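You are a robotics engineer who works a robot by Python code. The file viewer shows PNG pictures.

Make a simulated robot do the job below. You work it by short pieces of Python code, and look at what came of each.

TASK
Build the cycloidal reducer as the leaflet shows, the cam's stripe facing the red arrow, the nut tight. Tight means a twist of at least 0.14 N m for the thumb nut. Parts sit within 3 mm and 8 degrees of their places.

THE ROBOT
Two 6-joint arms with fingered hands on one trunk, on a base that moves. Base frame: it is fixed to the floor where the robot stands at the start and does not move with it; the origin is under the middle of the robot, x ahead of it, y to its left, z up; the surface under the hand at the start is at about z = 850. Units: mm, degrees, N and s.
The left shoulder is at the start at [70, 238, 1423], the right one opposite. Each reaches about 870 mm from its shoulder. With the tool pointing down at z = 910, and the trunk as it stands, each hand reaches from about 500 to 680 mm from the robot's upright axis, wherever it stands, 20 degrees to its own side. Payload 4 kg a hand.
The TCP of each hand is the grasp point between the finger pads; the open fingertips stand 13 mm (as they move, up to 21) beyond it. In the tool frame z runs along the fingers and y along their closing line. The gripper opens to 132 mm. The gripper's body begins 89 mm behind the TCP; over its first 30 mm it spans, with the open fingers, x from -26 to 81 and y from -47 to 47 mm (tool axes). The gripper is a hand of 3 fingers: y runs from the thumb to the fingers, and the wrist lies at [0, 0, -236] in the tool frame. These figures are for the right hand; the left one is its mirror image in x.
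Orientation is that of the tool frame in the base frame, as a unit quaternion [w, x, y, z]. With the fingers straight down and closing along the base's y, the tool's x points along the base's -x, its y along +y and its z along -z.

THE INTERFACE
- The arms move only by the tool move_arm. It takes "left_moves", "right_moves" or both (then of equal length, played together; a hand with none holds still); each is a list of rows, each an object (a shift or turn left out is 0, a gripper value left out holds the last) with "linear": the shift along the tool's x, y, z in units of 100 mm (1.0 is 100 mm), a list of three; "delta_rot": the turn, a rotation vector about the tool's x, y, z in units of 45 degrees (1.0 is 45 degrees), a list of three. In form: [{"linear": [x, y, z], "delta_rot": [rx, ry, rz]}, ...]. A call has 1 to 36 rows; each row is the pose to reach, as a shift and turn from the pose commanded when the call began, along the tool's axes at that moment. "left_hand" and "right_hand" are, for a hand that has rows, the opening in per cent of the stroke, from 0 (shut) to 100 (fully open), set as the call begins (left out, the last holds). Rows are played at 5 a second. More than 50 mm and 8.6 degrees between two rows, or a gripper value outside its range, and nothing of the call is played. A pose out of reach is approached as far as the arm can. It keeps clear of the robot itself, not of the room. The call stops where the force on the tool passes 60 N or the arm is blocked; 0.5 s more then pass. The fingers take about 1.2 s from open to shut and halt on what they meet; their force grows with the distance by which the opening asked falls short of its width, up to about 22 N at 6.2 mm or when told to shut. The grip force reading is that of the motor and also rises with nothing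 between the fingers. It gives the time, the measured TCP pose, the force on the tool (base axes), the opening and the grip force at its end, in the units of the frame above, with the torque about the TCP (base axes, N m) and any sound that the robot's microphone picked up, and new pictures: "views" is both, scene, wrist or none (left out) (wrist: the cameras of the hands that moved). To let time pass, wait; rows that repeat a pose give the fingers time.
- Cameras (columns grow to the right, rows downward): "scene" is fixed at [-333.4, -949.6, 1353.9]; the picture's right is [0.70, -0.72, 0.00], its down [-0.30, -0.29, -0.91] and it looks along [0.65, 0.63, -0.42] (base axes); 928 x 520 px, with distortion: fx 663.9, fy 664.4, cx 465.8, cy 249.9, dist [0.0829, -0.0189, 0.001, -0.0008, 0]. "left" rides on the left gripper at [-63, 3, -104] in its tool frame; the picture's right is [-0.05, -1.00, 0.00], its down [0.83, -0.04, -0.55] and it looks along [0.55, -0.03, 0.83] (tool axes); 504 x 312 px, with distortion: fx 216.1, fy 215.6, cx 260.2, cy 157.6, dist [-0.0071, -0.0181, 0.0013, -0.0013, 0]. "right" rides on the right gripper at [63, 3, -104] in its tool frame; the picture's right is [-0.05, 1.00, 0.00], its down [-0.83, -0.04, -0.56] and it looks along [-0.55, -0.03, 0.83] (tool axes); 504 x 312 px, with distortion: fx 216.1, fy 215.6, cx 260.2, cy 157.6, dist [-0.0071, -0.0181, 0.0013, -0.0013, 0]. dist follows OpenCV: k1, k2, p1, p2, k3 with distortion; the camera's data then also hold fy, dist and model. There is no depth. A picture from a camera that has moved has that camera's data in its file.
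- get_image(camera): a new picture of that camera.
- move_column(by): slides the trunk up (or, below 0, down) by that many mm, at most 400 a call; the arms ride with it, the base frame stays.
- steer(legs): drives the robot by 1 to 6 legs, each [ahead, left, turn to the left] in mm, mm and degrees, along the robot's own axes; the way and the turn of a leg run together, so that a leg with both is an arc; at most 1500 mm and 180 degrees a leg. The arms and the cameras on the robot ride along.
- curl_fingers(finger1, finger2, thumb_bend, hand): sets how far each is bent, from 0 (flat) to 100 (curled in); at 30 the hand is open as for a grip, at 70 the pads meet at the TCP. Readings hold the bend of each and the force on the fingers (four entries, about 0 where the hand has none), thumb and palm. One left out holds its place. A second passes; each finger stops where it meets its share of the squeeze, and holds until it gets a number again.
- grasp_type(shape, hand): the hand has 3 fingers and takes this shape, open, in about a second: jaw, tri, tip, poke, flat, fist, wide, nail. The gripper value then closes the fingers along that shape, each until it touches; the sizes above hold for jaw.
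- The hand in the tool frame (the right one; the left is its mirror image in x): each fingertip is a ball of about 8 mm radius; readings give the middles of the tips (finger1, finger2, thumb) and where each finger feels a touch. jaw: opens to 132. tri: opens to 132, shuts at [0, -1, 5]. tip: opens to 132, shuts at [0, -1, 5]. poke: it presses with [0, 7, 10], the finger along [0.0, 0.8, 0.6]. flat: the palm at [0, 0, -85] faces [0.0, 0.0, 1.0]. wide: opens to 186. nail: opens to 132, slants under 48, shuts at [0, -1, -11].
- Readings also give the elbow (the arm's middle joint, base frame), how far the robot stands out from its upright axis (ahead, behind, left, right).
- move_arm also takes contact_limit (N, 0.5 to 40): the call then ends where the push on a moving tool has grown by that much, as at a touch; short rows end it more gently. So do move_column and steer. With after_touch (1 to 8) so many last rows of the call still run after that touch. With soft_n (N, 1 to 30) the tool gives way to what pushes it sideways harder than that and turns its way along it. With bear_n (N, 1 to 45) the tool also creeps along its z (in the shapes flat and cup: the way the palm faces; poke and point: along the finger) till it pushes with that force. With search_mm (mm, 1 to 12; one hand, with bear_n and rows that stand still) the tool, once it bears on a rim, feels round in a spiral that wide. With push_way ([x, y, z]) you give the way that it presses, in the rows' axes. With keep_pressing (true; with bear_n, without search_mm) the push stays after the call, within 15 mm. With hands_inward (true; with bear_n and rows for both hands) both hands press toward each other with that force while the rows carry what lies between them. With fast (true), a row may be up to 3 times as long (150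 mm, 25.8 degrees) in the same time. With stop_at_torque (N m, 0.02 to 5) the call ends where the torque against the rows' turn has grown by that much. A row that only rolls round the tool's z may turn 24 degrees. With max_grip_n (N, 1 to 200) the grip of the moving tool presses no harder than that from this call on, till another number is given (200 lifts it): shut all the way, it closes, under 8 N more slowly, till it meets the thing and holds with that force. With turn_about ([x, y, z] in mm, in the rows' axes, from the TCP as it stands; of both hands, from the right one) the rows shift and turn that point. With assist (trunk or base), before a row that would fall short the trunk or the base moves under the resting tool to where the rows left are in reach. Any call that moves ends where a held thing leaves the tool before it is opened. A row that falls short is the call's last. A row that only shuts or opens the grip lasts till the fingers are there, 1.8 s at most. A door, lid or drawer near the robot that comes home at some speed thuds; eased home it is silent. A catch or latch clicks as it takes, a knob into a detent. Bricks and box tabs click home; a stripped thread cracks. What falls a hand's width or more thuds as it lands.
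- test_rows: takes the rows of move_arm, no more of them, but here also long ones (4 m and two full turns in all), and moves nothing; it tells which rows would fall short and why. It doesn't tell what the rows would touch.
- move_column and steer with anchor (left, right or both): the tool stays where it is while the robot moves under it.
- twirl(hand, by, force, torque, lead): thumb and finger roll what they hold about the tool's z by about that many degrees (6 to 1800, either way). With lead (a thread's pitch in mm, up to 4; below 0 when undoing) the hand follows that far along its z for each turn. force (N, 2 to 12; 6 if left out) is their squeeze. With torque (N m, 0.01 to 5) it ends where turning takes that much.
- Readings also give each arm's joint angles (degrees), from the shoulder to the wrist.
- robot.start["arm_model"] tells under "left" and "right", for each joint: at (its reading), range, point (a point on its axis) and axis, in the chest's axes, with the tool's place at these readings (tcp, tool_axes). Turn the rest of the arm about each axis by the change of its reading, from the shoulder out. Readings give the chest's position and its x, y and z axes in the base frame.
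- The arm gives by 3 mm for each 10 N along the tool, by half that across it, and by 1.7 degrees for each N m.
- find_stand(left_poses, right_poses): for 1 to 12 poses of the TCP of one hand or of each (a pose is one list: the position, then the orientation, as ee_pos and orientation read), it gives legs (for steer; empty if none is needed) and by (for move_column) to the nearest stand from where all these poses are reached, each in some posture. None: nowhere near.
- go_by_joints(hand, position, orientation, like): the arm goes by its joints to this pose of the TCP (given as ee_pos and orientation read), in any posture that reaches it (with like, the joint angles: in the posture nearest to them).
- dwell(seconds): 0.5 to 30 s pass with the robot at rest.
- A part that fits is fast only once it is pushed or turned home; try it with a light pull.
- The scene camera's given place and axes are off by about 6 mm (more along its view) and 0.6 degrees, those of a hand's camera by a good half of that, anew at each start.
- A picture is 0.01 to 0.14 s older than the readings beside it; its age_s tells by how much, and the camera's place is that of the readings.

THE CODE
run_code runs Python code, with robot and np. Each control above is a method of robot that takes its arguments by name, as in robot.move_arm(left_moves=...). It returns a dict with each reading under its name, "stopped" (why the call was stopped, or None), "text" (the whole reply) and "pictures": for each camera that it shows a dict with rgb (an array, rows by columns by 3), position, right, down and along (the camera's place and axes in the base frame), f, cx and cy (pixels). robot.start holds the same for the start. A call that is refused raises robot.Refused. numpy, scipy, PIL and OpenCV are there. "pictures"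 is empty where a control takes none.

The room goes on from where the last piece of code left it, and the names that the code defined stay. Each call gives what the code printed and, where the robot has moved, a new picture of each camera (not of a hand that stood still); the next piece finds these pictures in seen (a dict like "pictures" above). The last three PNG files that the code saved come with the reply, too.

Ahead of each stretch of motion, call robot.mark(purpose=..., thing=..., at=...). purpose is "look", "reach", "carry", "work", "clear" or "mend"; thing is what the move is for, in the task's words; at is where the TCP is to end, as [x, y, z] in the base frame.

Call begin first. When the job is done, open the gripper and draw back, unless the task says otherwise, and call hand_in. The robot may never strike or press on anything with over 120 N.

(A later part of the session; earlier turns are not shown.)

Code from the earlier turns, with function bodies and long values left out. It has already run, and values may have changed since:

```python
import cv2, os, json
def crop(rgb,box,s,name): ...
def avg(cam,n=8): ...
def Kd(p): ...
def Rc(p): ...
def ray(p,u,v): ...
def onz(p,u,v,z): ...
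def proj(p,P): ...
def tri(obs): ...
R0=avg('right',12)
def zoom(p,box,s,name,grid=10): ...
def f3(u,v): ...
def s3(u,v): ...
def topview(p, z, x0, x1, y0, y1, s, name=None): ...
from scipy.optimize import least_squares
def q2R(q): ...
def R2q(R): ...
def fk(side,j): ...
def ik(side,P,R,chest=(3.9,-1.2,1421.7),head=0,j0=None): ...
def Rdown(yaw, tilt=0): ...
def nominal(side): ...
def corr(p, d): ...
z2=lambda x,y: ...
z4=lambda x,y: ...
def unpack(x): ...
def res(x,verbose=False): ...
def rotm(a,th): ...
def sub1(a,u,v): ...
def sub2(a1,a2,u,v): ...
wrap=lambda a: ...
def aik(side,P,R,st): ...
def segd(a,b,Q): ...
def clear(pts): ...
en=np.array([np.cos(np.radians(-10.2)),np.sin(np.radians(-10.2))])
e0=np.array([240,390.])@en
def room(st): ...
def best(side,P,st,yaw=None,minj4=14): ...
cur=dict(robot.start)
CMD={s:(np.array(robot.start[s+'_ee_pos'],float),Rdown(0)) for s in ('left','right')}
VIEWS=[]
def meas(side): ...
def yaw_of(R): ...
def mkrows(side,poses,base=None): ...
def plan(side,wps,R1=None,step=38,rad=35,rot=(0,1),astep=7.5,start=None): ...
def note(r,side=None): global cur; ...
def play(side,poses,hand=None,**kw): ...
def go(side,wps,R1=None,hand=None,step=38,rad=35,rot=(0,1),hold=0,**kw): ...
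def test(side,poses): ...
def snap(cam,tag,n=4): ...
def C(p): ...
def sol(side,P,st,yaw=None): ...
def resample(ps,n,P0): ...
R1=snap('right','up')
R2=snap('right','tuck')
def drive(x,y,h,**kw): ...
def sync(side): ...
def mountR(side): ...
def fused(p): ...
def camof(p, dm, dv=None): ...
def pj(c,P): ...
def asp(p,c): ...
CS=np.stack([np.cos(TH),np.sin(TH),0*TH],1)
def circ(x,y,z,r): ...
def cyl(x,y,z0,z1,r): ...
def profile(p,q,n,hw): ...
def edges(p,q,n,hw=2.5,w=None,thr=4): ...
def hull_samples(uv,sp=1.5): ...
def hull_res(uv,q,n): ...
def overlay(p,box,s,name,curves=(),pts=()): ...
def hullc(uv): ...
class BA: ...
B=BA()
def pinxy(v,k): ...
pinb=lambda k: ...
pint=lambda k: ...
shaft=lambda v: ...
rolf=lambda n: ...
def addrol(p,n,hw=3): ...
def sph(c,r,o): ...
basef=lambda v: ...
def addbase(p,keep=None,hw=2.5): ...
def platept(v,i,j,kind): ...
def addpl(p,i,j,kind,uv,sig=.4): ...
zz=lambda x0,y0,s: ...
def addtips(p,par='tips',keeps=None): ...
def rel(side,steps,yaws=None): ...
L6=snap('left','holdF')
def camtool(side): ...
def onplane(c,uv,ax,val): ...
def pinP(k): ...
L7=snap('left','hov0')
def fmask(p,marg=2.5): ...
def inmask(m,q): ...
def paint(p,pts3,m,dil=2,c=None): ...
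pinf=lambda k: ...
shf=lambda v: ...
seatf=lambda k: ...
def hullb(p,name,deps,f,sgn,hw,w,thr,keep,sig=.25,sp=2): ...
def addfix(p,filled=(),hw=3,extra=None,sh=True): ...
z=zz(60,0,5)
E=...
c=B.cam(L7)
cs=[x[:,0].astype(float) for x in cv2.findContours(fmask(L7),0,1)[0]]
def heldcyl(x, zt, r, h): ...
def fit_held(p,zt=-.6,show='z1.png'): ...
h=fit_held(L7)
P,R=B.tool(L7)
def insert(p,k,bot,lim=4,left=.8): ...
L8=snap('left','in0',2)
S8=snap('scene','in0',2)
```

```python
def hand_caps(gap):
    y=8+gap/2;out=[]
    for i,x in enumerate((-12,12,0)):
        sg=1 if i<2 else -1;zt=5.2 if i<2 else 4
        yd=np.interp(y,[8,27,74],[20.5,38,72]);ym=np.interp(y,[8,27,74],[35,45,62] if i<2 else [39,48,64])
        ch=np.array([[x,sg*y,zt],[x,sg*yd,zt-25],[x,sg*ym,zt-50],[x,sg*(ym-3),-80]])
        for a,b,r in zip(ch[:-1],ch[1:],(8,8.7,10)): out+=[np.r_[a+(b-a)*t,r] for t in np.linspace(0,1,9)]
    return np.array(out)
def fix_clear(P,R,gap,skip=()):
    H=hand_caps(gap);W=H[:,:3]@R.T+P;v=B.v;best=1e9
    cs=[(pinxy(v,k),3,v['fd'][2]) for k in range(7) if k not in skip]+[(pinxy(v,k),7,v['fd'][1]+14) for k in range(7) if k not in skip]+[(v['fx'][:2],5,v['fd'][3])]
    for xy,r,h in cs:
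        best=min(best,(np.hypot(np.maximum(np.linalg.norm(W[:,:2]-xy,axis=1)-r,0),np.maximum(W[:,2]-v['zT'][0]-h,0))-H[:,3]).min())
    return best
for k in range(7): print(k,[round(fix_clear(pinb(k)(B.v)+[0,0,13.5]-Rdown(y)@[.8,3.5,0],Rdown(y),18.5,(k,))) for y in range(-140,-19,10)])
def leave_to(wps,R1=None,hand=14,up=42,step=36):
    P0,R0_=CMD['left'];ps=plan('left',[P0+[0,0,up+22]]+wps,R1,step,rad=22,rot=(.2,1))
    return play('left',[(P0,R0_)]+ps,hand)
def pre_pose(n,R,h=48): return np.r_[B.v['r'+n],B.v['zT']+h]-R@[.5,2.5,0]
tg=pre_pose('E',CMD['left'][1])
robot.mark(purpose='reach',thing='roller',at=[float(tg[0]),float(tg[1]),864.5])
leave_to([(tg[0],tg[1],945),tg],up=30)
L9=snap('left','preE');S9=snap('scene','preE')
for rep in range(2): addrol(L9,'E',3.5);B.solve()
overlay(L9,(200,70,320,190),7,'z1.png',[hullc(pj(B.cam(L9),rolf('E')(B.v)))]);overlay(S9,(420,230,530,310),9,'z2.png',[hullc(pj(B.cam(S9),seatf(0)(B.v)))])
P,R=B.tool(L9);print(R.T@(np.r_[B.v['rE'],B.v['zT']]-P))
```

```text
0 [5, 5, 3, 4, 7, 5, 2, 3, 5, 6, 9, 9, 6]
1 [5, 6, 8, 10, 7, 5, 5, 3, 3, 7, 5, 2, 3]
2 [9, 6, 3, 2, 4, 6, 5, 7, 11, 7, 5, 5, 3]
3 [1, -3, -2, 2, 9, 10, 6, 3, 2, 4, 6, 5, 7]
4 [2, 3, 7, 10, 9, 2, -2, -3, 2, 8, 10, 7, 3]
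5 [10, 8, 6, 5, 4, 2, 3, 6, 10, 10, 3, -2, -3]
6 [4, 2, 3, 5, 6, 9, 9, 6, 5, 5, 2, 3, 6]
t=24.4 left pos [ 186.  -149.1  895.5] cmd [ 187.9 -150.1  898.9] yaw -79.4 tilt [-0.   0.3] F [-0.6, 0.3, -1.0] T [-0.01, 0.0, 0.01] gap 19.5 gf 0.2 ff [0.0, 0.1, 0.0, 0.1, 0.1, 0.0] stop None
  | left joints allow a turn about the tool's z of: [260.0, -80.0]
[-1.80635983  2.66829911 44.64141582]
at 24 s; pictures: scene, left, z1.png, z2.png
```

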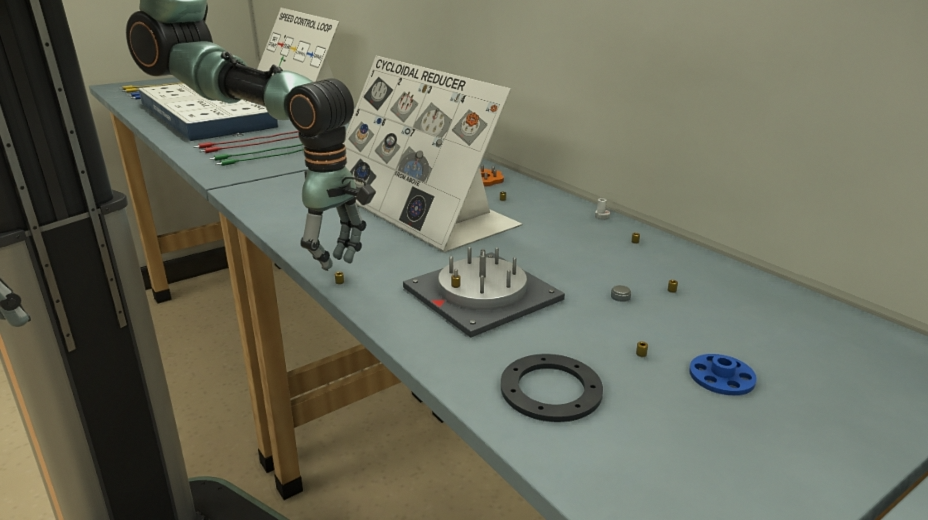

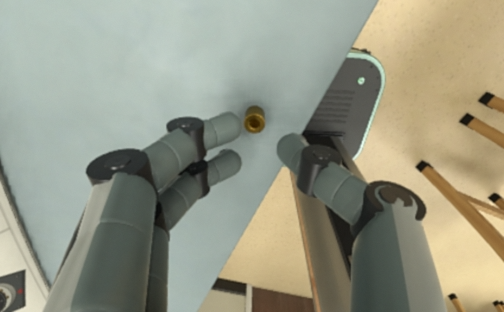

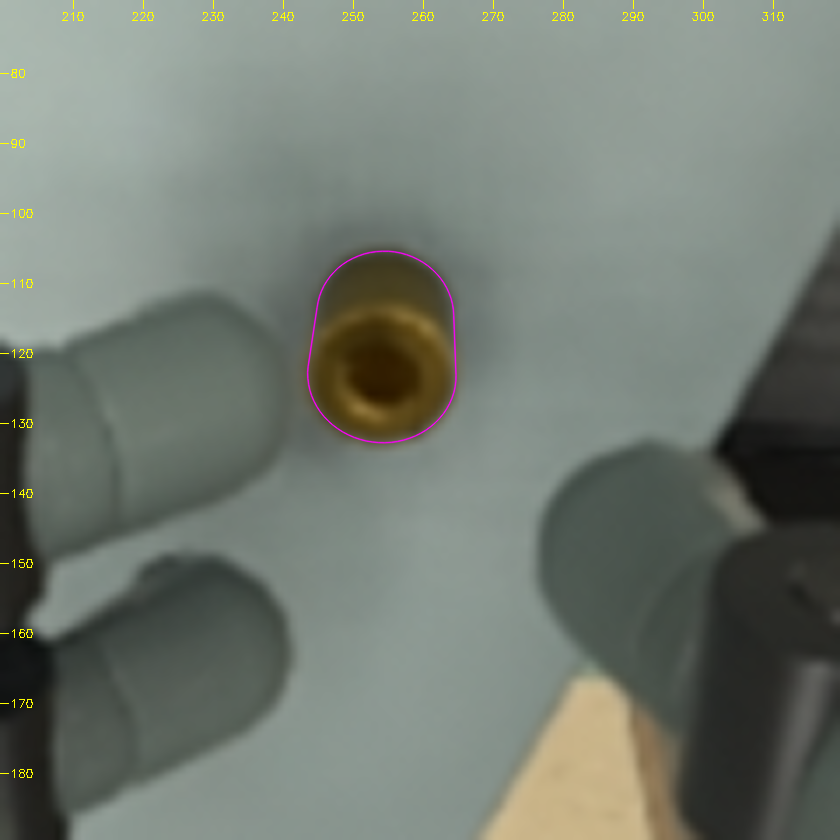

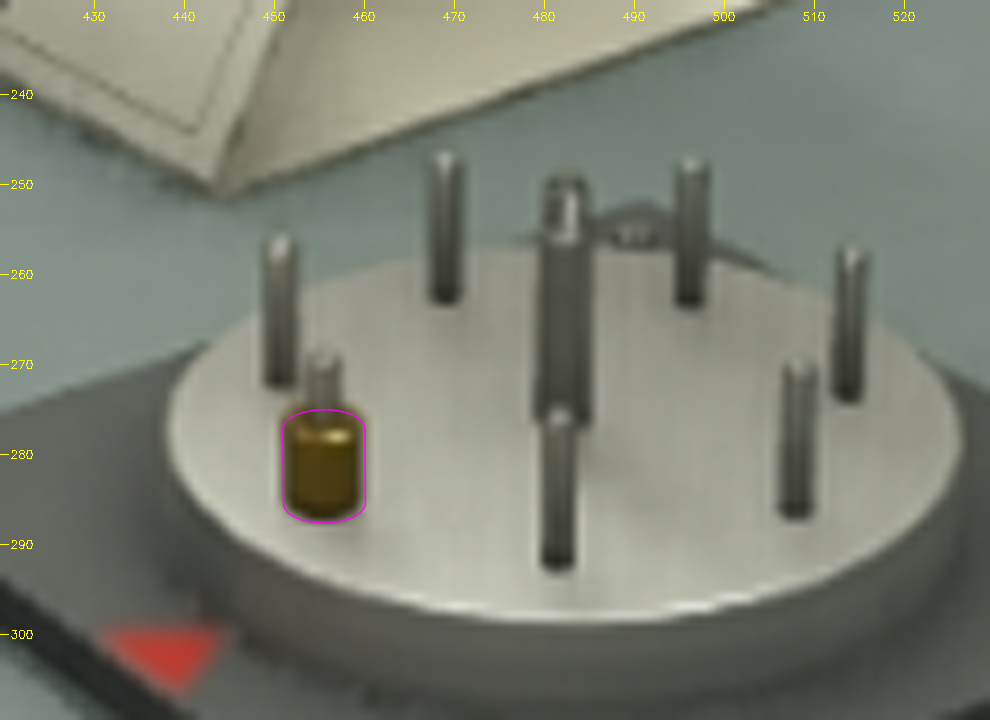

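```python
FILLED=[0]
def pick_roller(p,n):
    P,R=B.tool(p);o=R.T@(np.r_[B.v['r'+n],B.v['zT']]-P);d=R@np.array([o[0]-.4,o[1]-2.6,0]);d[2]=0;h=o[2]-13.9
    zs=list(np.linspace(0,h-5,int((h-5)/4.8)+2)[1:])+[h-2.2,h-.8,h]
    r=play('left',rel('left',[d*min(1,(i+1)/2)-[0,0,z] for i,z in enumerate(zs)]),hand=18,contact_limit=2)
    q=snap('left','at'+n,2)
    for rep in range(2): addrol(q,n,3);B.solve()
    P,R=B.tool(q);o=R.T@(np.r_[B.v['r'+n],B.v['zT']]-P);print('roller in tool',o.round(2))
    if abs(o[0]-.4)>1.6 or abs(o[1]-2.6)>2.5 or o[2]>15.5: return False,q,o
    play('left',[CMD['left']]*2,hand=0,max_grip_n=8);print(cur['left_fingertips']);return True,q,o
def hover(k,yaw,via=(),up=936,gap=8,step=32,rot=(.15,.9)):
    Rg=Rdown(yaw);tg=pinP(k)+[0,0,13.5+gap]-Rg@[.8,3.3,0];P0=CMD['left'][0]
    robot.mark(purpose='carry',thing='roller',at=[float(tg[0]),float(tg[1]),894.])
    w=[(P0[0],P0[1],up)]+list(via)+[(tg[0],tg[1],max(up,tg[2]+6)),tg]
    go('left',w,Rg,step=step,rad=35,rot=rot)
def aim(k,zt):
    p=snap('left','hov%d'%k);print(cur['left_fingertips'])
    for hw in (5,3,2.5): E=addfix(p,FILLED,hw);B.solve()
    h=fit_held(p,zt,'z2.png');P,R=B.tool(p);c=B.cam(p)
    print('held',h.round(2),'pin',(R.T@(pinP(k)-P)).round(2),'dv',B.v[B.vi(p)].round(2),len(E))
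    overlay(p,(40,0,464,260),3.3,'z1.png',[pj(c,basef(B.v))]+[hullc(pj(c,pinf(j)(B.v))) for j in range(7)],[E]);return p,h
ok,q,o=pick_roller(L9,'E')
if ok:
    hover(1,-105,via=[(255,-350,938)]);p,h=aim(1,o[2]-13.7)
```

```text
t=26.5 left pos [ 187.1 -151.8  866.3] cmd [ 188.4 -152.2  868.2] yaw -79.4 tilt [-0.   0.2] F [0.1, 0.7, -0.4] T [-0.01, 0.01, 0.04] gap 24.1 gf 0.0 ff [0.0, 0.0, 0.0, 0.1, 0.0, 0.0] stop None
  | left joints allow a turn about the tool's z of: [260.0, -80.0]
roller in tool [ 1.43  2.85 15.55]
at 26 s; pictures: scene, left
```

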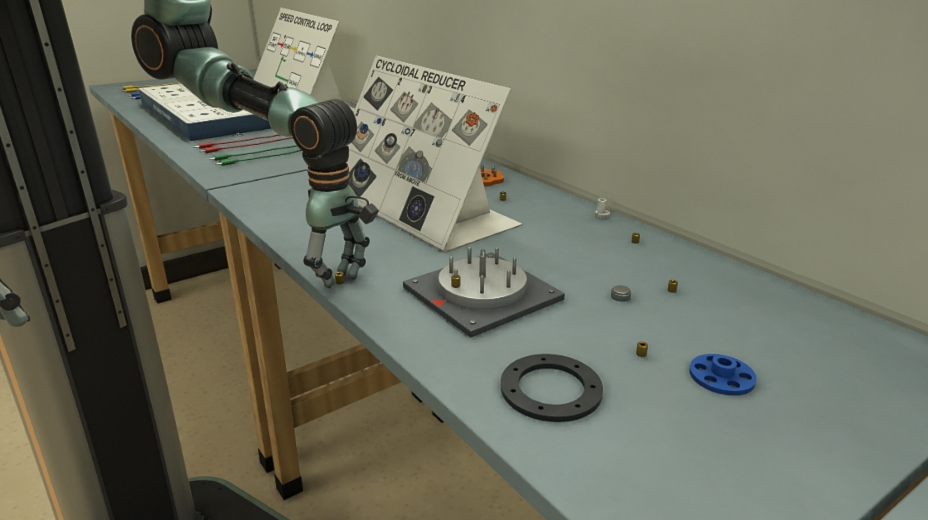

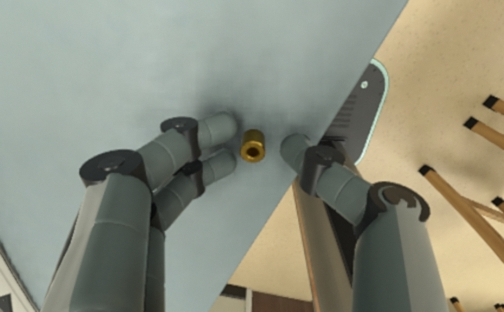

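```python
def close_on(q,n,o):
    P,R=B.tool(q);d=R@np.array([o[0]-.6,o[1]-2.6,o[2]-13.8])
    if np.linalg.norm(d)<.7: play('left',[CMD['left']]*2,hand=0,max_grip_n=8)
    else: play('left',rel('left',[d]*6),hand=0,max_grip_n=8)
    g=snap('left','grip'+n,2);print(cur['left_fingertips']);return g
g=close_on(q,'E',o)
if cur['left_gripper_force']>3:
    hover(1,-105,via=[(255,-350,938)]);p,h=aim(1,-.2)
```

```text
t=28.0 left pos [ 189.5 -151.4  864.3] cmd [ 188.5 -151.4  866.4] yaw -79.4 tilt [-0.   0.2] F [0.2, -0.5, -1.9] T [0.01, 0.01, 0.01] gap 5.0 gf 5.6 ff [2.3, 3.1, 0.0, 0.0, 4.8, 0.0] stop None
  | left joints allow a turn about the tool's z of: [260.0, -80.0]
[[-11.7, 9.3, 5.7], [12.2, 10.3, 4.9], [0.4, -9.7, 4.4]]
t=31.0 left pos [ 281.1 -371.1  927.1] cmd [ 283.  -370.8  928.8] yaw -104.6 tilt [0.1 0.2] F [1.2, 0.1, -0.4] T [-0.02, 0.02, -0.01] gap 4.5 gf 6.2 ff [2.4, 3.4, 0.0, 0.0, 4.8, 0.1] stop None
  | left joints allow a turn about the tool's z of: [230.0, -100.0]
[[-11.7, 9.3, 5.7], [12.2, 10.3, 4.9], [0.4, -9.7, 4.4]]
held [1.47 3.86 0.41 3.81 6.64] pin [ 0.41  4.15 21.03] dv [ 0.    0.14  0.85  0.01 -0.03  0.03] 127
at 31 s; pictures: scene, left, z2.png, z1.png
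```

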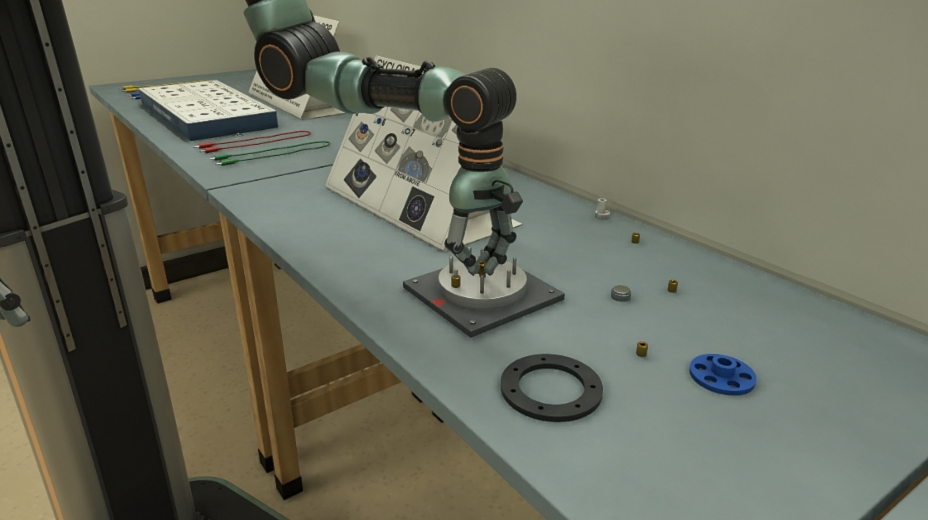

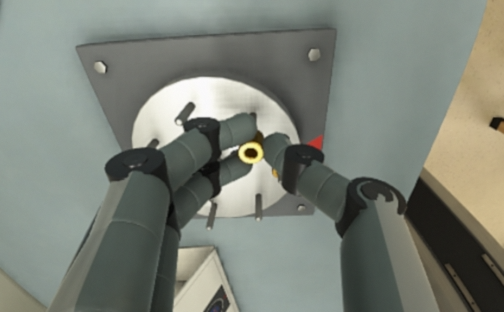

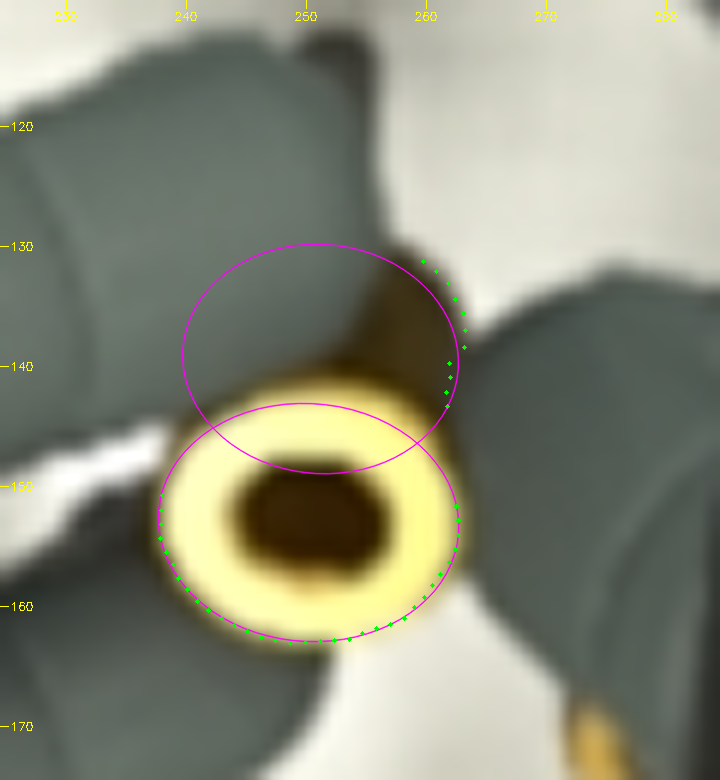

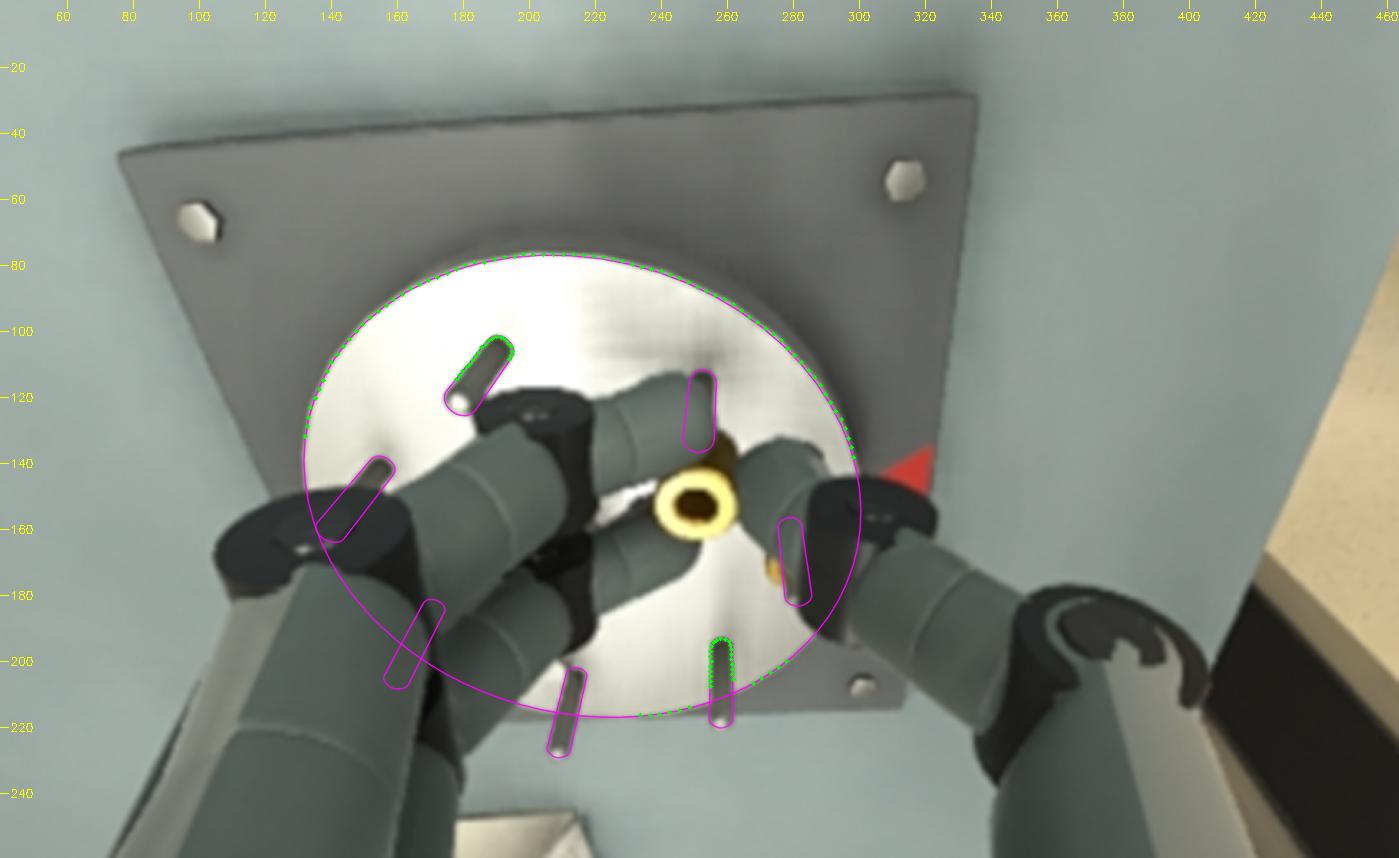

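```python
r=insert(p,1,(.8,3.75))
q=snap('left','in1',1);zoom(q,(180,80,340,210),5,'z1.png')
def room(st):
    Rb=rotm([0,0,1],np.radians(st[2]))[:2,:2]
    col=np.array([[-55,104],[-55,-104],[-170,104],[-170,-104]])@Rb.T+st[:2]
    leg=np.abs(Rb.T@(np.array([300,350])-st[:2]))-[240,250]
    return (e0-col@en).min(), np.linalg.norm(np.maximum(leg,0))-40
for n in 'ABCDG': print(n,B.v['r'+n].round(1))
TG={'A':[(354,-598,864)],'B':[(540,-540,864)],'C':[(654,-404,864)],'G':[(772,117,864),(772,117,900),(720,-50,900)],'D':[(646,-93,864),(646,-93,900)],'disc':[(712,23,875),(712,23,910),(700,-150,920)],'cam':[(712,-298,880)],
 'fix':[(298,-294,894),(320,-387,894),(323,-337,950),(371,-323,930)]}
out=[]
for h in range(-90,-64,5):
  for x in range(30,81,10):
    for y in range(-130,-9,15):
      if min(room(np.array([x,y,h])))<25: continue
      ok={}
      for z in (1425,1455,1490):
        for n,Ps in TG.items():
            ss=[sol('left',P,(x,y,h,z)) for P in Ps]
            if all(ss): ok[n,z]=(round(min(s[0] for s in ss)),round(min(s[1] for s in ss)))
      if all(any((n,z) in ok for z in (1425,1455,1490)) for n in TG) and ('D',1490) in ok: out.append((ok['D',1490][0],(x,y,h),np.round(room(np.array([x,y,h]))[0]),{n:[ok.get((n,z)) for z in (1425,1455,1490)] for n in TG}))
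out.sort(key=lambda o:-o[0])
for o in out[:14]: print(o)
```

```text
corr [ 0.29 -0.47  0.  ] gap 7.6
t=34.1 left pos [ 283.5 -371.2  895.2] cmd [ 283.3 -371.3  895. ] yaw -104.6 tilt [0.1 0.2] F [-0.9, 2.5, 1.5] T [-0.01, -0.02, 0.04] gap 4.5 gf 8.0 ff [2.5, 4.3, 0.0, 0.0, 6.9, 0.0] stop None
  | left joints allow a turn about the tool's z of: [230.0, -110.0]
A [ 352.2 -599. ]
B [ 538.1 -540.3]
C [ 654.7 -403.4]
D [645.7 -91.8]
G [772. 117.]
(74, (50, -55, -75), np.float64(38.0), {'A': [(269, 12), None, None], 'B': [(169, 16), None, None], 'C': [(27, 34), (51, 31), (91, 14)], 'G': [None, None, (119, 3)], 'D': [None, None, (74, 19)], 'disc': [None, None, (124, 0)], 'cam': [(62, 37), (70, 40), (83, 33)], 'fix': [(160, 5), (160, 7), (160, 10)]})
(72, (30, -70, -75), np.float64(55.0), {'A': [(267, 17), None, None], 'B': [(173, 19), None, None], 'C': [(34, 35), (59, 29), (104, 9)], 'G': [None, (112, 4), None], 'D': [None, None, (72, 17)], 'disc': [None, None, (117, 5)], 'cam': [(63, 38), (71, 39), (85, 28)], 'fix': [(160, 6), (160, 11), (160, 14)]})
(72, (40, -55, -75), np.float64(47.0), {'A': [(274, 10), None, None], 'B': [(179, 11), None, None], 'C': [(33, 35), (58, 27), (136, -11)], 'G': [None, (125, 3), None], 'D': [None, None, (72, 20)], 'disc': [None, None, (121, 4)], 'cam': [(60, 37), (69, 40), (84, 29)], 'fix': [(160, 6), (160, 10), (160, 12)]})
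(72, (60, -100, -70), np.float64(28.0), {'A': [(257, 10), (275, 10), None], 'B': [(153, 29), (174, 20), None], 'C': [(17, 31), (39, 37), (69, 29)], 'G': [None, None, (119, 3)], 'D': [None, None, (72, 19)], 'disc': [None, None, (122, 2)], 'cam': [(54, 35), (63, 38), (76, 41)], 'fix': [None, (160, 0), (160, 4)]})
(70, (30, -55, -75), np.float64(57.0), {'A': [(280, 9), None, None], 'B': [(210, -9), None, None], 'C': [(39, 34), (67, 23), None], 'G': [None, (116, 7), None], 'D': [None, None, (70, 20)], 'disc': [None, None, (117, 7)], 'cam': [(59, 37), (68, 36), (85, 24)], 'fix': [(160, 5), (160, 11), (160, 14)]})
(70, (40, -115, -70), np.float64(45.0), {'A': [(262, 12), (277, 12), None], 'B': [(159, 32), (179, 23), None], 'C': [(26, 32), (47, 38), (78, 26)], 'G': [None, (111, 4), None], 'D': [None, None, (70, 18)], 'disc': [None, None, (115, 7)], 'cam': [(57, 37), (65, 40), (78, 36)], 'fix': [(160, 4), (160, 6), (160, 9)]})
(70, (50, -100, -70), np.float64(38.0), {'A': [(261, 11), (279, 11), None], 'B': [(159, 30), (182, 17), None], 'C': [(23, 32), (45, 38), (77, 25)], 'G': [None, (123, 4), None], 'D': [None, None, (70, 20)], 'disc': [None, None, (119, 5)], 'cam': [(53, 35), (62, 39), (76, 37)], 'fix': [None, (160, 3), (160, 6)]})
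(69, (60, -85, -70), np.float64(31.0), {'A': [(261, 10), None, None], 'B': [(159, 24), (191, 6), None], 'C': [(21, 32), (43, 37), (76, 23)], 'G': [None, (132, 4), (120, 12)], 'D': [None, (79, 2), (69, 22)], 'disc': [None, None, (121, 4)], 'cam': [(50, 34), (60, 38), (74, 38)], 'fix': [None, None, (160, 3)]})
(68, (40, -100, -70), np.float64(48.0), {'A': [(265, 12), (284, 12), None], 'B': [(165, 27), (190, 12), None], 'C': [(29, 33), (51, 35), (86, 20)], 'G': [None, (114, 7), None], 'D': [None, None, (68, 21)], 'disc': [None, None, (115, 8)], 'cam': [(52, 35), (62, 39), (77, 34)], 'fix': [(160, 3), (160, 6), (160, 8)]})
(67, (50, -85, -70), np.float64(41.0), {'A': [(266, 11), None, None], 'B': [(166, 21), None, None], 'C': [(27, 33), (49, 33), (86, 18)], 'G': [None, (125, 7), None], 'D': [None, (77, 4), (67, 22)], 'disc': [None, None, (118, 7)], 'cam': [(49, 34), (60, 38), (76, 34)], 'fix': [None, (160, 2), (160, 5)]})
(66, (60, -70, -70), np.float64(33.0), {'A': [(290, -8), None, None], 'B': [(170, 14), None, None], 'C': [(25, 33), (48, 32), (87, 16)], 'G': [None, (133, 5), (122, 17)], 'D': [None, (76, 9), (66, 25)], 'disc': [None, None, (120, 7)], 'cam': [(46, 33), (58, 37), (74, 35)], 'fix': [None, None, (160, 3)]})
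(65, (40, -85, -70), np.float64(51.0), {'A': [(270, 12), None, None], 'B': [(174, 18), None, None], 'C': [(33, 34), (56, 30), (97, 12)], 'G': [None, (116, 9), None], 'D': [None, (74, 5), (65, 23)], 'disc': [None, None, (114, 11)], 'cam': [(48, 35), (59, 39), (77, 30)], 'fix': [(160, 2), (160, 5), (160, 8)]})
(63, (30, -85, -70), np.float64(60.0), {'A': [(275, 13), None, None], 'B': [(182, 13), None, None], 'C': [(39, 35), (64, 26), None], 'G': [None, (108, 9), None], 'D': [None, (72, 7), (63, 23)], 'disc': [None, None, (110, 14)], 'cam': [(48, 35), (60, 38), (79, 26)], 'fix': [(160, 5), (160, 8), (160, 10)]})
(62, (50, -130, -65), np.float64(42.0), {'A': [(268, 6), (281, 7), None], 'B': [(164, 26), (181, 21), None], 'C': [(29, 31), (47, 37), (76, 27)], 'G': [None, (112, 10), None], 'D': [None, (71, 7), (62, 24)], 'disc': [None, None, (111, 13)], 'cam': [(40, 33), (52, 37), (69, 38)], 'fix': [None, None, (160, 2)]})
at 34 s; pictures: scene, left, z1.png
```

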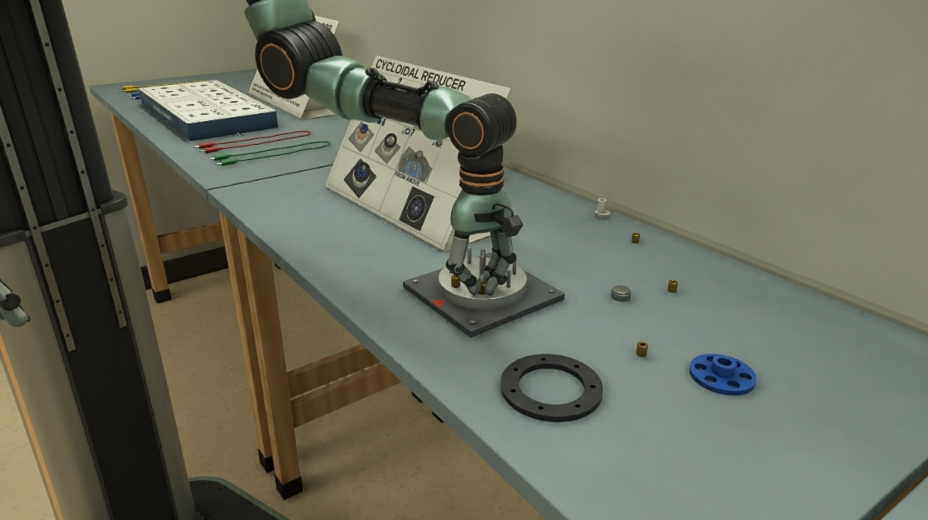

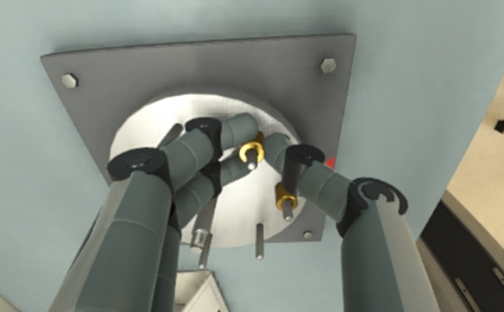

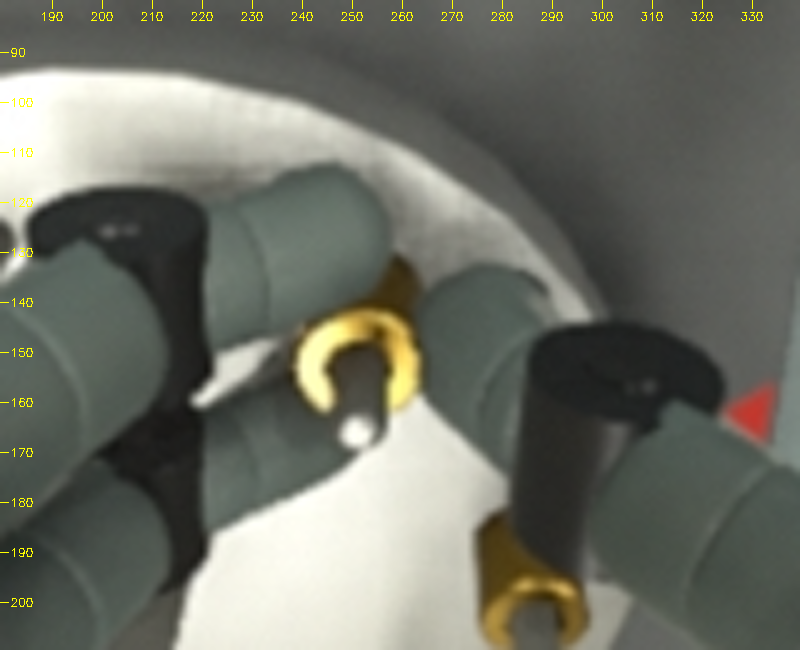

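```python
FILLED=[0,1]
T=[(352,-599,864),(352,-599,940),(538,-540,864),(538,-540,940),(655,-403,864),(655,-403,930),(323,-387,894),(323,-387,940),(371,-323,894),(371,-323,940),(342,-290,894)]
out=[]
for h in range(-85,-54,5):
  for x in range(-80,21,20):
    for y in range(-280,-119,20):
      if min(room(np.array([x,y,h])))<45: continue
      ss=[sol('left',P,(x,y,h,1485)) for P in T]
      if all(ss): out.append((round(min(s[1] for s in ss)),round(min(s[0] for s in ss)),(x,y,h)))
out.sort(key=lambda o:-min(o[0],20)-min(o[1],120)/5);print(out[:10])
P0=CMD['left'][0];robot.mark(purpose='clear',thing='roller',at=[float(P0[0]),float(P0[1]),955.])
ps=plan('left',[P0+[0,0,60]],step=25);r=play('left',[CMD['left']]+ps,14)
```

```text
[(19, 127, (-60, -260, -70)), (21, 114, (-40, -180, -80)), (21, 113, (-40, -200, -75)), (21, 112, (-40, -220, -70)), (20, 110, (-40, -220, -75)), (19, 114, (-40, -280, -65)), (18, 118, (-40, -160, -85)), (19, 112, (-40, -260, -65)), (21, 106, (-20, -120, -85)), (19, 111, (-40, -240, -70))]
t=36.3 left pos [ 283.1 -372.6  952.9] cmd [ 283.3 -371.3  955. ] yaw -104.6 tilt [0.1 0.2] F [-1.1, -0.8, -0.1] T [0.0, 0.04, -0.01] gap 20.0 gf 0.1 ff [0.0, 0.1, 0.0, 0.1, 0.0, 0.0] stop None
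  | left joints allow a turn about the tool's z of: [230.0, -100.0]
at 36 s; pictures: scene, left
```

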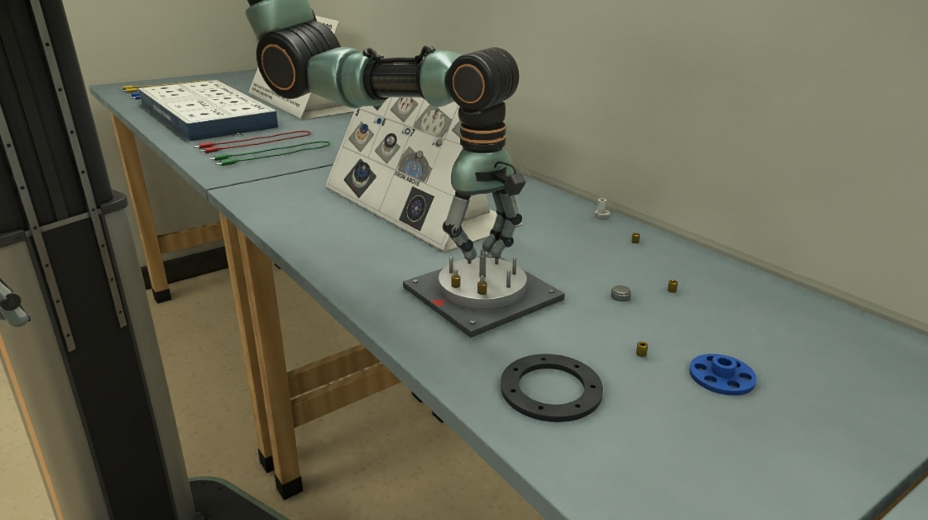

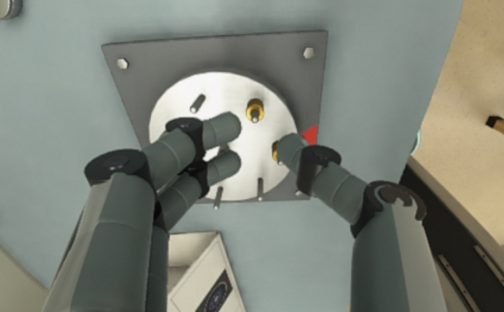

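```python
q=snap('left','up1',3)
for hw in (4,2.5): addfix(q,FILLED,hw);B.solve()
robot.mark(purpose='reach',thing='roller',at=[350.,-599.,864.5])
drive(-40,-180,-80);sync('left')
q=snap('left','beta1',3)
c=B.cam(q);overlay(q,(0,0,504,312),2.8,'z1.png',[hullc(pj(c,rolf('A')(B.v))),pj(c,basef(B.v))])
```

```text
t=38.7 left pos [ 323.3 -612.6  953.2] cmd [ 326.9 -600.9  955. ] yaw -105.1 tilt [0.1 0.2] F [-0.4, -0.8, 0.8] T [0.02, -0.01, 0.01] gap 20.0 gf 0.0 ff [0.0, 0.0, 0.0, 0.0, 0.1, 0.0] stop None
t=38.7 right pos [-271.7 -511.1 1032.2] cmd [-274.4 -508.8 1030. ] yaw -79.8 tilt [0.1 0.2] F [0.8, -0.1, -0.2] T [0.03, -0.01, -0.02] gap 131.9 gf 0.1 ff [0.1, 0.0, 0.0, 0.0, 0.0, 0.1] stop None
[-39.3, -173.2, -79.6] [-38.2, -180.3, 1484.9]
at 39 s; pictures: scene, right, left, z1.png
```

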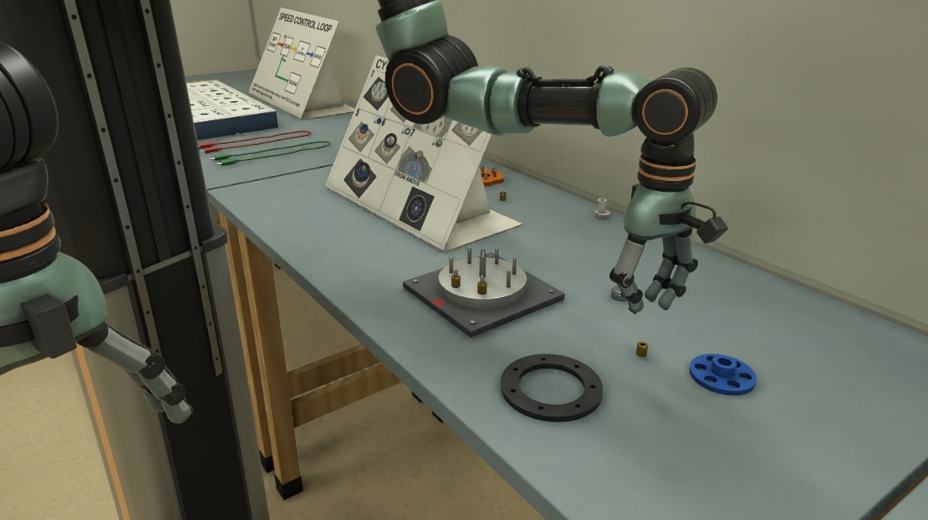

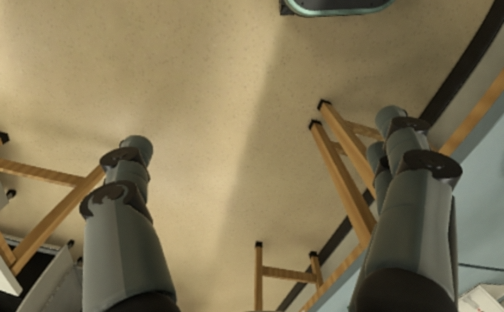

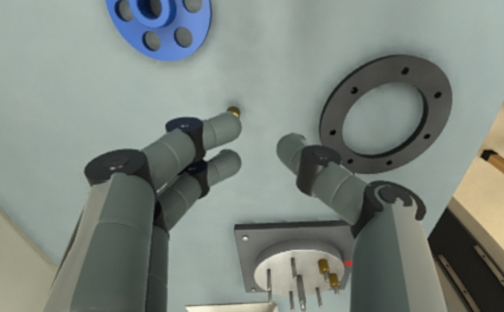

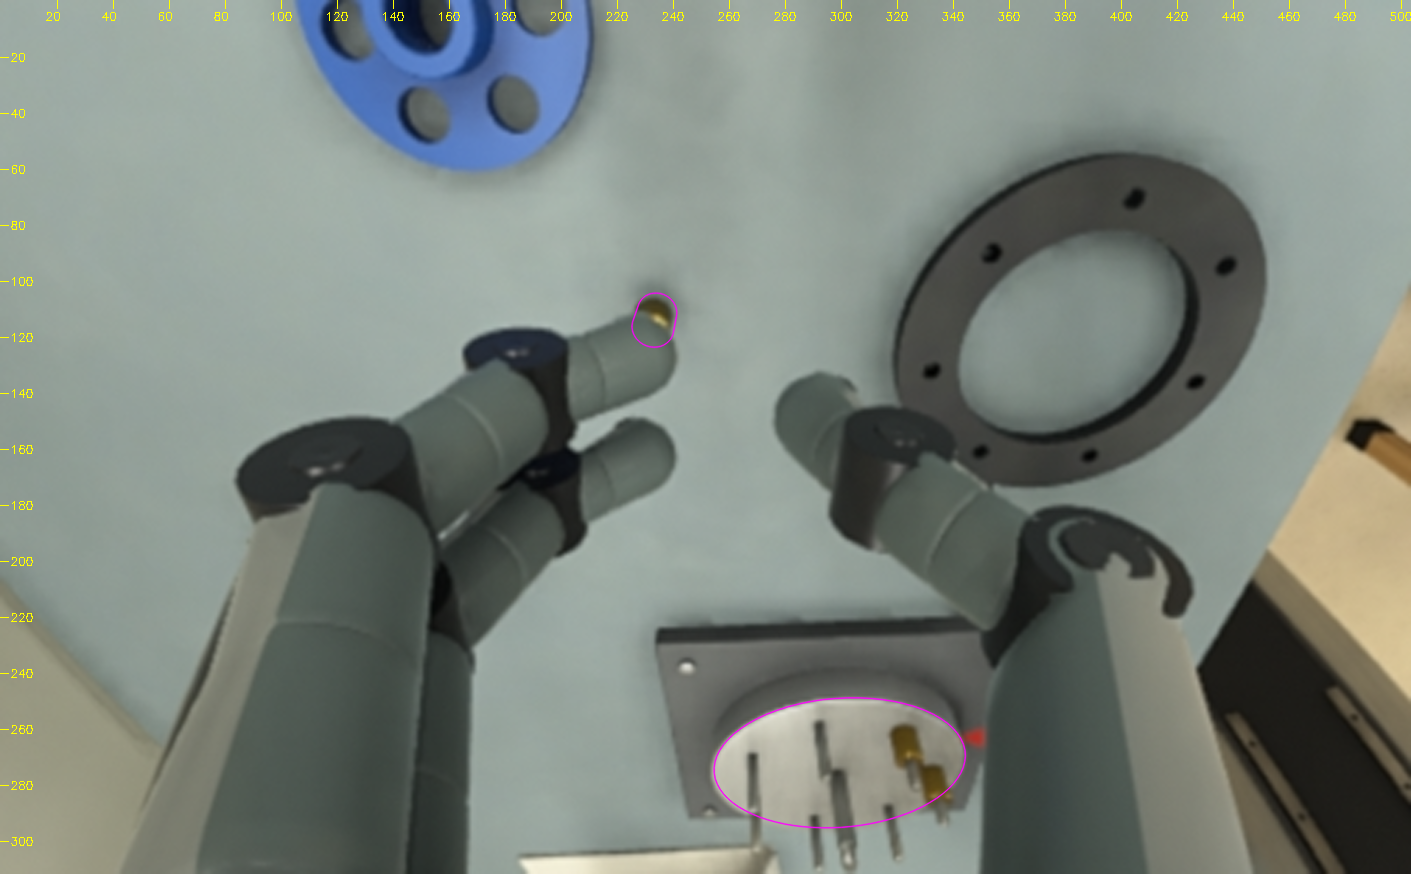

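```python
LB=q
addpl(LB,-1,1,'s',(245,237.3),.6)
for hw in (3,2.5): addfix(LB,FILLED,hw);B.solve()
def approach_meas(n):
    p=snap('left','pre'+n,3)
    B.pri.pop('r'+n,None)
    for hw in (7,4,2.5): e=addrol(p,n,hw);B.solve()
    P,R=B.tool(p);o=R.T@(np.r_[B.v['r'+n],B.v['zT']]-P);print('pre',n,o.round(2),B.v['r'+n].round(1),B.v[B.vi(p)].round(2),len(e))
    overlay(p,(200,70,320,190),5,'z0.png',[hullc(pj(B.cam(p),rolf(n)(B.v)))],[e]);return p,o,len(e)
def pick2(p,n):
    P,R=B.tool(p);o=R.T@(np.r_[B.v['r'+n],B.v['zT']]-P);d=R@np.array([o[0]-.4,o[1]-2.6,0]);d[2]=0;h=o[2]-13.9
    zs=list(np.linspace(0,h-5,int((h-5)/4.8)+2)[1:])+[h-2.2,h-.8,h]
    r=play('left',rel('left',[d*min(1,(i+1)/2)-[0,0,z] for i,z in enumerate(zs)]),hand=18,contact_limit=2)
    q=snap('left','at'+n,2)
    for rep in range(2): addrol(q,n,3.5);B.solve()
    P,R=B.tool(q);o=R.T@(np.r_[B.v['r'+n],B.v['zT']]-P);print('roller in tool',o.round(2))
    if abs(o[0]-.4)>3 or abs(o[1]-2.6)>3 or o[2]>17: return False
    close_on(q,n,o);return cur['left_gripper_force']>3
Rg=Rdown(-100);tg=pre_pose('A',Rg)
go('left',[tg],Rg,step=25)
p,o,ne=approach_meas('A')
if ne>25 and pick2(p,'A'):
    hover(3,-98);p,h=aim(3,-.3)
```

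```text
t=40.5 left pos [ 349.4 -597.2  900.7] cmd [ 349.6 -599.1  899. ] yaw -100.1 tilt [0.3 0.4] F [0.1, 0.6, -0.2] T [-0.01, 0.02, 0.01] gap 20.0 gf 0.0 ff [0.0, 0.0, 0.0, 0.0, 0.0, 0.0] stop None
  | left joints allow a turn about the tool's z of: [240.0, -100.0]
pre A [-1.55  2.91 52.83] [ 352.7 -599.3] [-0.24  0.15  3.19 -0.05  0.01 -0.  ] 48
t=43.1 left pos [ 349.2 -599.9  863.9] cmd [ 349.2 -599.9  863.9] yaw -100.1 tilt [0.3 0.4] F [-0.7, -0.7, -0.2] T [0.04, 0.0, 0.02] gap 24.5 gf 0.1 ff [0.1, 0.0, 0.1, 0.1, 0.1, 0.1] stop stopped in row 11 (left hand): the force on the tool changed by as much as was asked; the commanded pose now lies on the row's line, as far along as the tool got
  | left joints allow a turn about the tool's z of: [230.0, -100.0] | stopped in row 11 (left hand): the force on the tool changed by as much as was asked; the commanded pose now lies on the row's line, as far along as the tool got
roller in tool [ 2.69  3.06 17.46]
at 43 s; pictures: scene, left, z0.png
```

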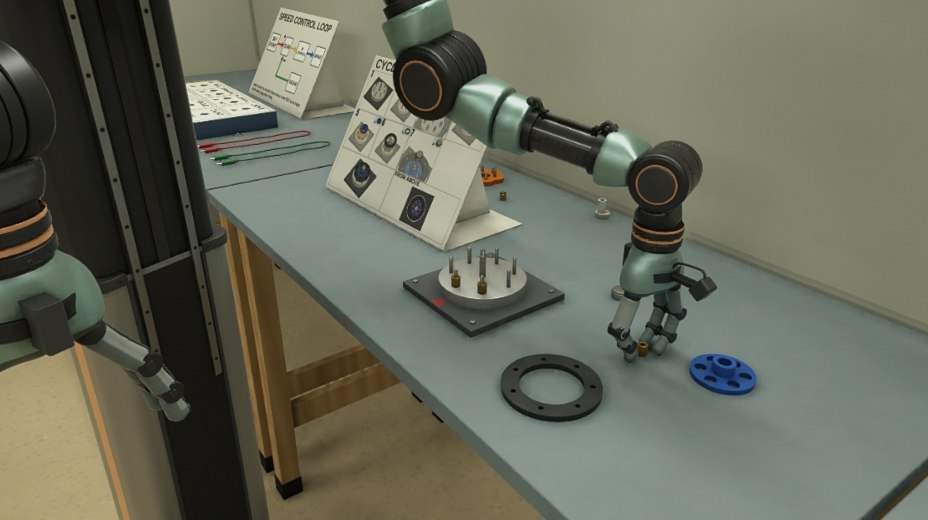

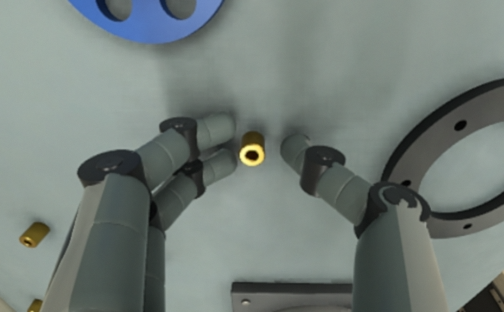

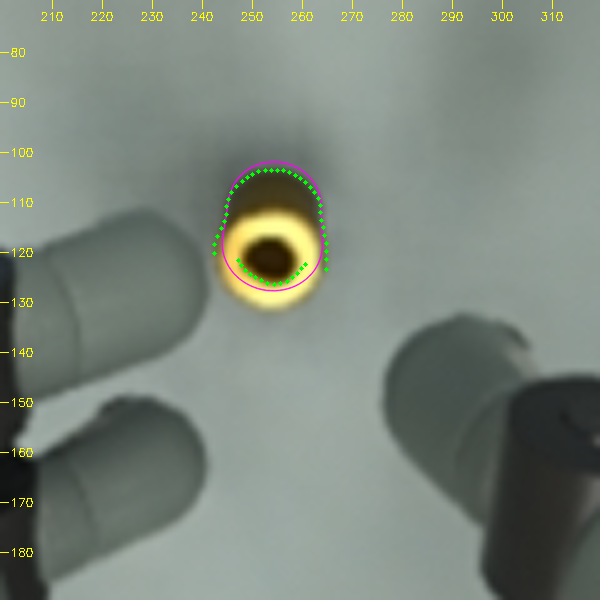

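```python
def addrol2(p,n,free=None):
    f=p['f32'];c=B.cam(p);uv=pj(c,rolf(n)(B.v));c0=uv.mean(0)
    m=((f[...,0]-f[...,2])>9).astype(np.uint8);m=cv2.morphologyEx(m,cv2.MORPH_OPEN,np.ones((2,2),np.uint8)) if False else m
    k,lab,st,cen=cv2.connectedComponentsWithStats(m);ar=cv2.contourArea(hullc(uv))
    cand=[i for i in range(1,k) if .45*ar<st[i,4]<1.6*ar and np.linalg.norm(cen[i]-c0)<30]
    if not cand: print('no blob');return np.zeros((0,2))
    i=min(cand,key=lambda i:np.linalg.norm(cen[i]-c0));h=hullc(np.argwhere(lab==i)[:,::-1]);M=cv2.moments(h);Mm=cv2.moments(hullc(uv))
    sh=np.array([M['m10']/M['m00']-Mm['m10']/Mm['m00'],M['m01']/M['m00']-Mm['m01']/Mm['m00']])
    for hw in (2.2,1.6):
        q,nn=hull_samples(uv+sh,1.5);e,ok=edges(p,q,nn,hw,None,3);e=e[ok];nn=nn[ok]
        sh=least_squares(lambda s:hull_res(uv+s,e,nn),sh,loss='soft_l1',f_scale=.3).x
    sg=.25*max(1,np.sqrt(len(e)/12));bn='br'+B.vi(p);B.par(bn,0,.3);fn=rolf(n)
    B.add(p,'r'+n,['r'+n,'zT','rol',bn],lambda v,c:(hull_res(pj(c,fn(v)),e,nn)-v[bn][0])/sg);return e
addrol=lambda p,n,hw=0:addrol2(p,n)
for vw in VIEWS:
    if vw['tag'] in('preA','atA'):
        B.obs=[o for o in B.obs if o[0] is not vw];B.v[B.vi(vw)][:]=0
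pA,qA=[vw for vw in VIEWS if vw['tag'] in('preA','atA')]
B.solve()
nA=B.vi(qA);B.add(qA,'touch',['zT'],lambda v,c:(qA['fu'][0][2]+v[nA][2]-13.3-v['zT'])/.4)
for rep in range(2):
    e1=addrol2(pA,'A');e2=addrol2(qA,'A');B.solve()
P,R=B.tool(qA);o=R.T@(np.r_[B.v['rA'],B.v['zT']]-P);print(o,B.v[B.vi(pA)].round(2),B.v[nA].round(2));B.show('m_left','zT','rol')
overlay(pA,(220,90,290,150),8,'z0.png',[hullc(pj(B.cam(pA),rolf('A')(B.v)))],[e1]);overlay(qA,(220,120,290,180),8,'z1.png',[hullc(pj(B.cam(qA),rolf('A')(B.v)))],[e2])
```

```text
[ 1.52971259  3.04799647 13.26861303] [-0.25  0.32  0.08  0.01  0.    0.  ] [-0.11 -0.34 -0.26  0.01  0.   -0.  ]
m_left [ 0.89 -1.83  7.29  0.06 -0.04 -0.14] +- [0.32 0.29 0.45 0.07 0.06 0.07]
zT [850.87] +- [0.35]
rol [ 6.78 14.13] +- [0.03 0.11]
at 43 s; pictures: z0.png, z1.png
```

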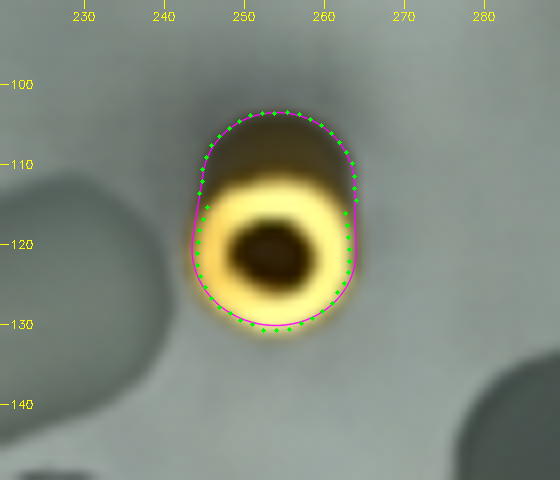

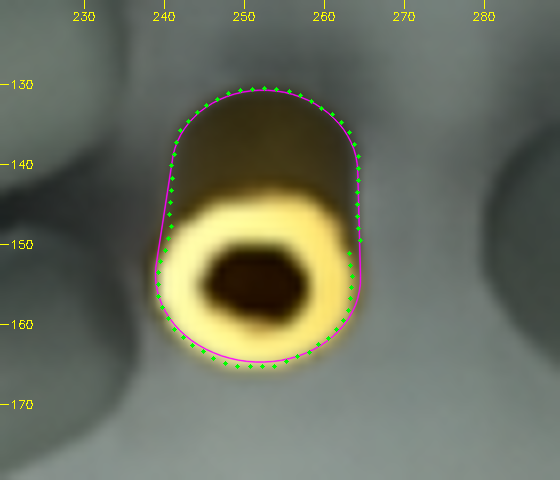

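```python
g=close_on(qA,'A',o)
if cur['left_gripper_force']>3:
    hover(3,-98);p,h=aim(3,-.3)
```

```text
t=44.8 left pos [ 349.9 -599.5  864.6] cmd [ 349.8 -599.1  864.4] yaw -100.1 tilt [0.3 0.4] F [-0.4, 0.6, 1.0] T [0.05, 0.03, 0.03] gap 4.3 gf 7.9 ff [3.4, 3.4, 0.0, 0.0, 5.5, 0.1] stop None
  | left joints allow a turn about the tool's z of: [230.0, -100.0]
[[-11.7, 10.4, 4.9], [11.4, 8.2, 5.7], [-0.6, -9.9, 3.1]]
t=47.9 left pos [ 361.9 -365.4  930.2] cmd [ 361.  -366.1  928.6] yaw -98.3 tilt [0.  0.6] F [-0.9, 0.4, -0.5] T [0.01, -0.01, -0.03] gap 3.9 gf 7.9 ff [4.7, 4.1, 0.1, 0.0, 5.8, 0.0] stop None
  | left joints allow a turn about the tool's z of: [250.0, -80.0]
[[-11.7, 10.4, 4.9], [10.8, 7.0, 5.1], [-0.6, -9.9, 3.1]]
held [ 0.45  3.74 -0.39  3.19  6.72] pin [-0.08  3.12 23.62] dv [-0.99  0.21  0.11  0.01 -0.02  0.01] 137
at 48 s; pictures: scene, left, z2.png, z1.png
```

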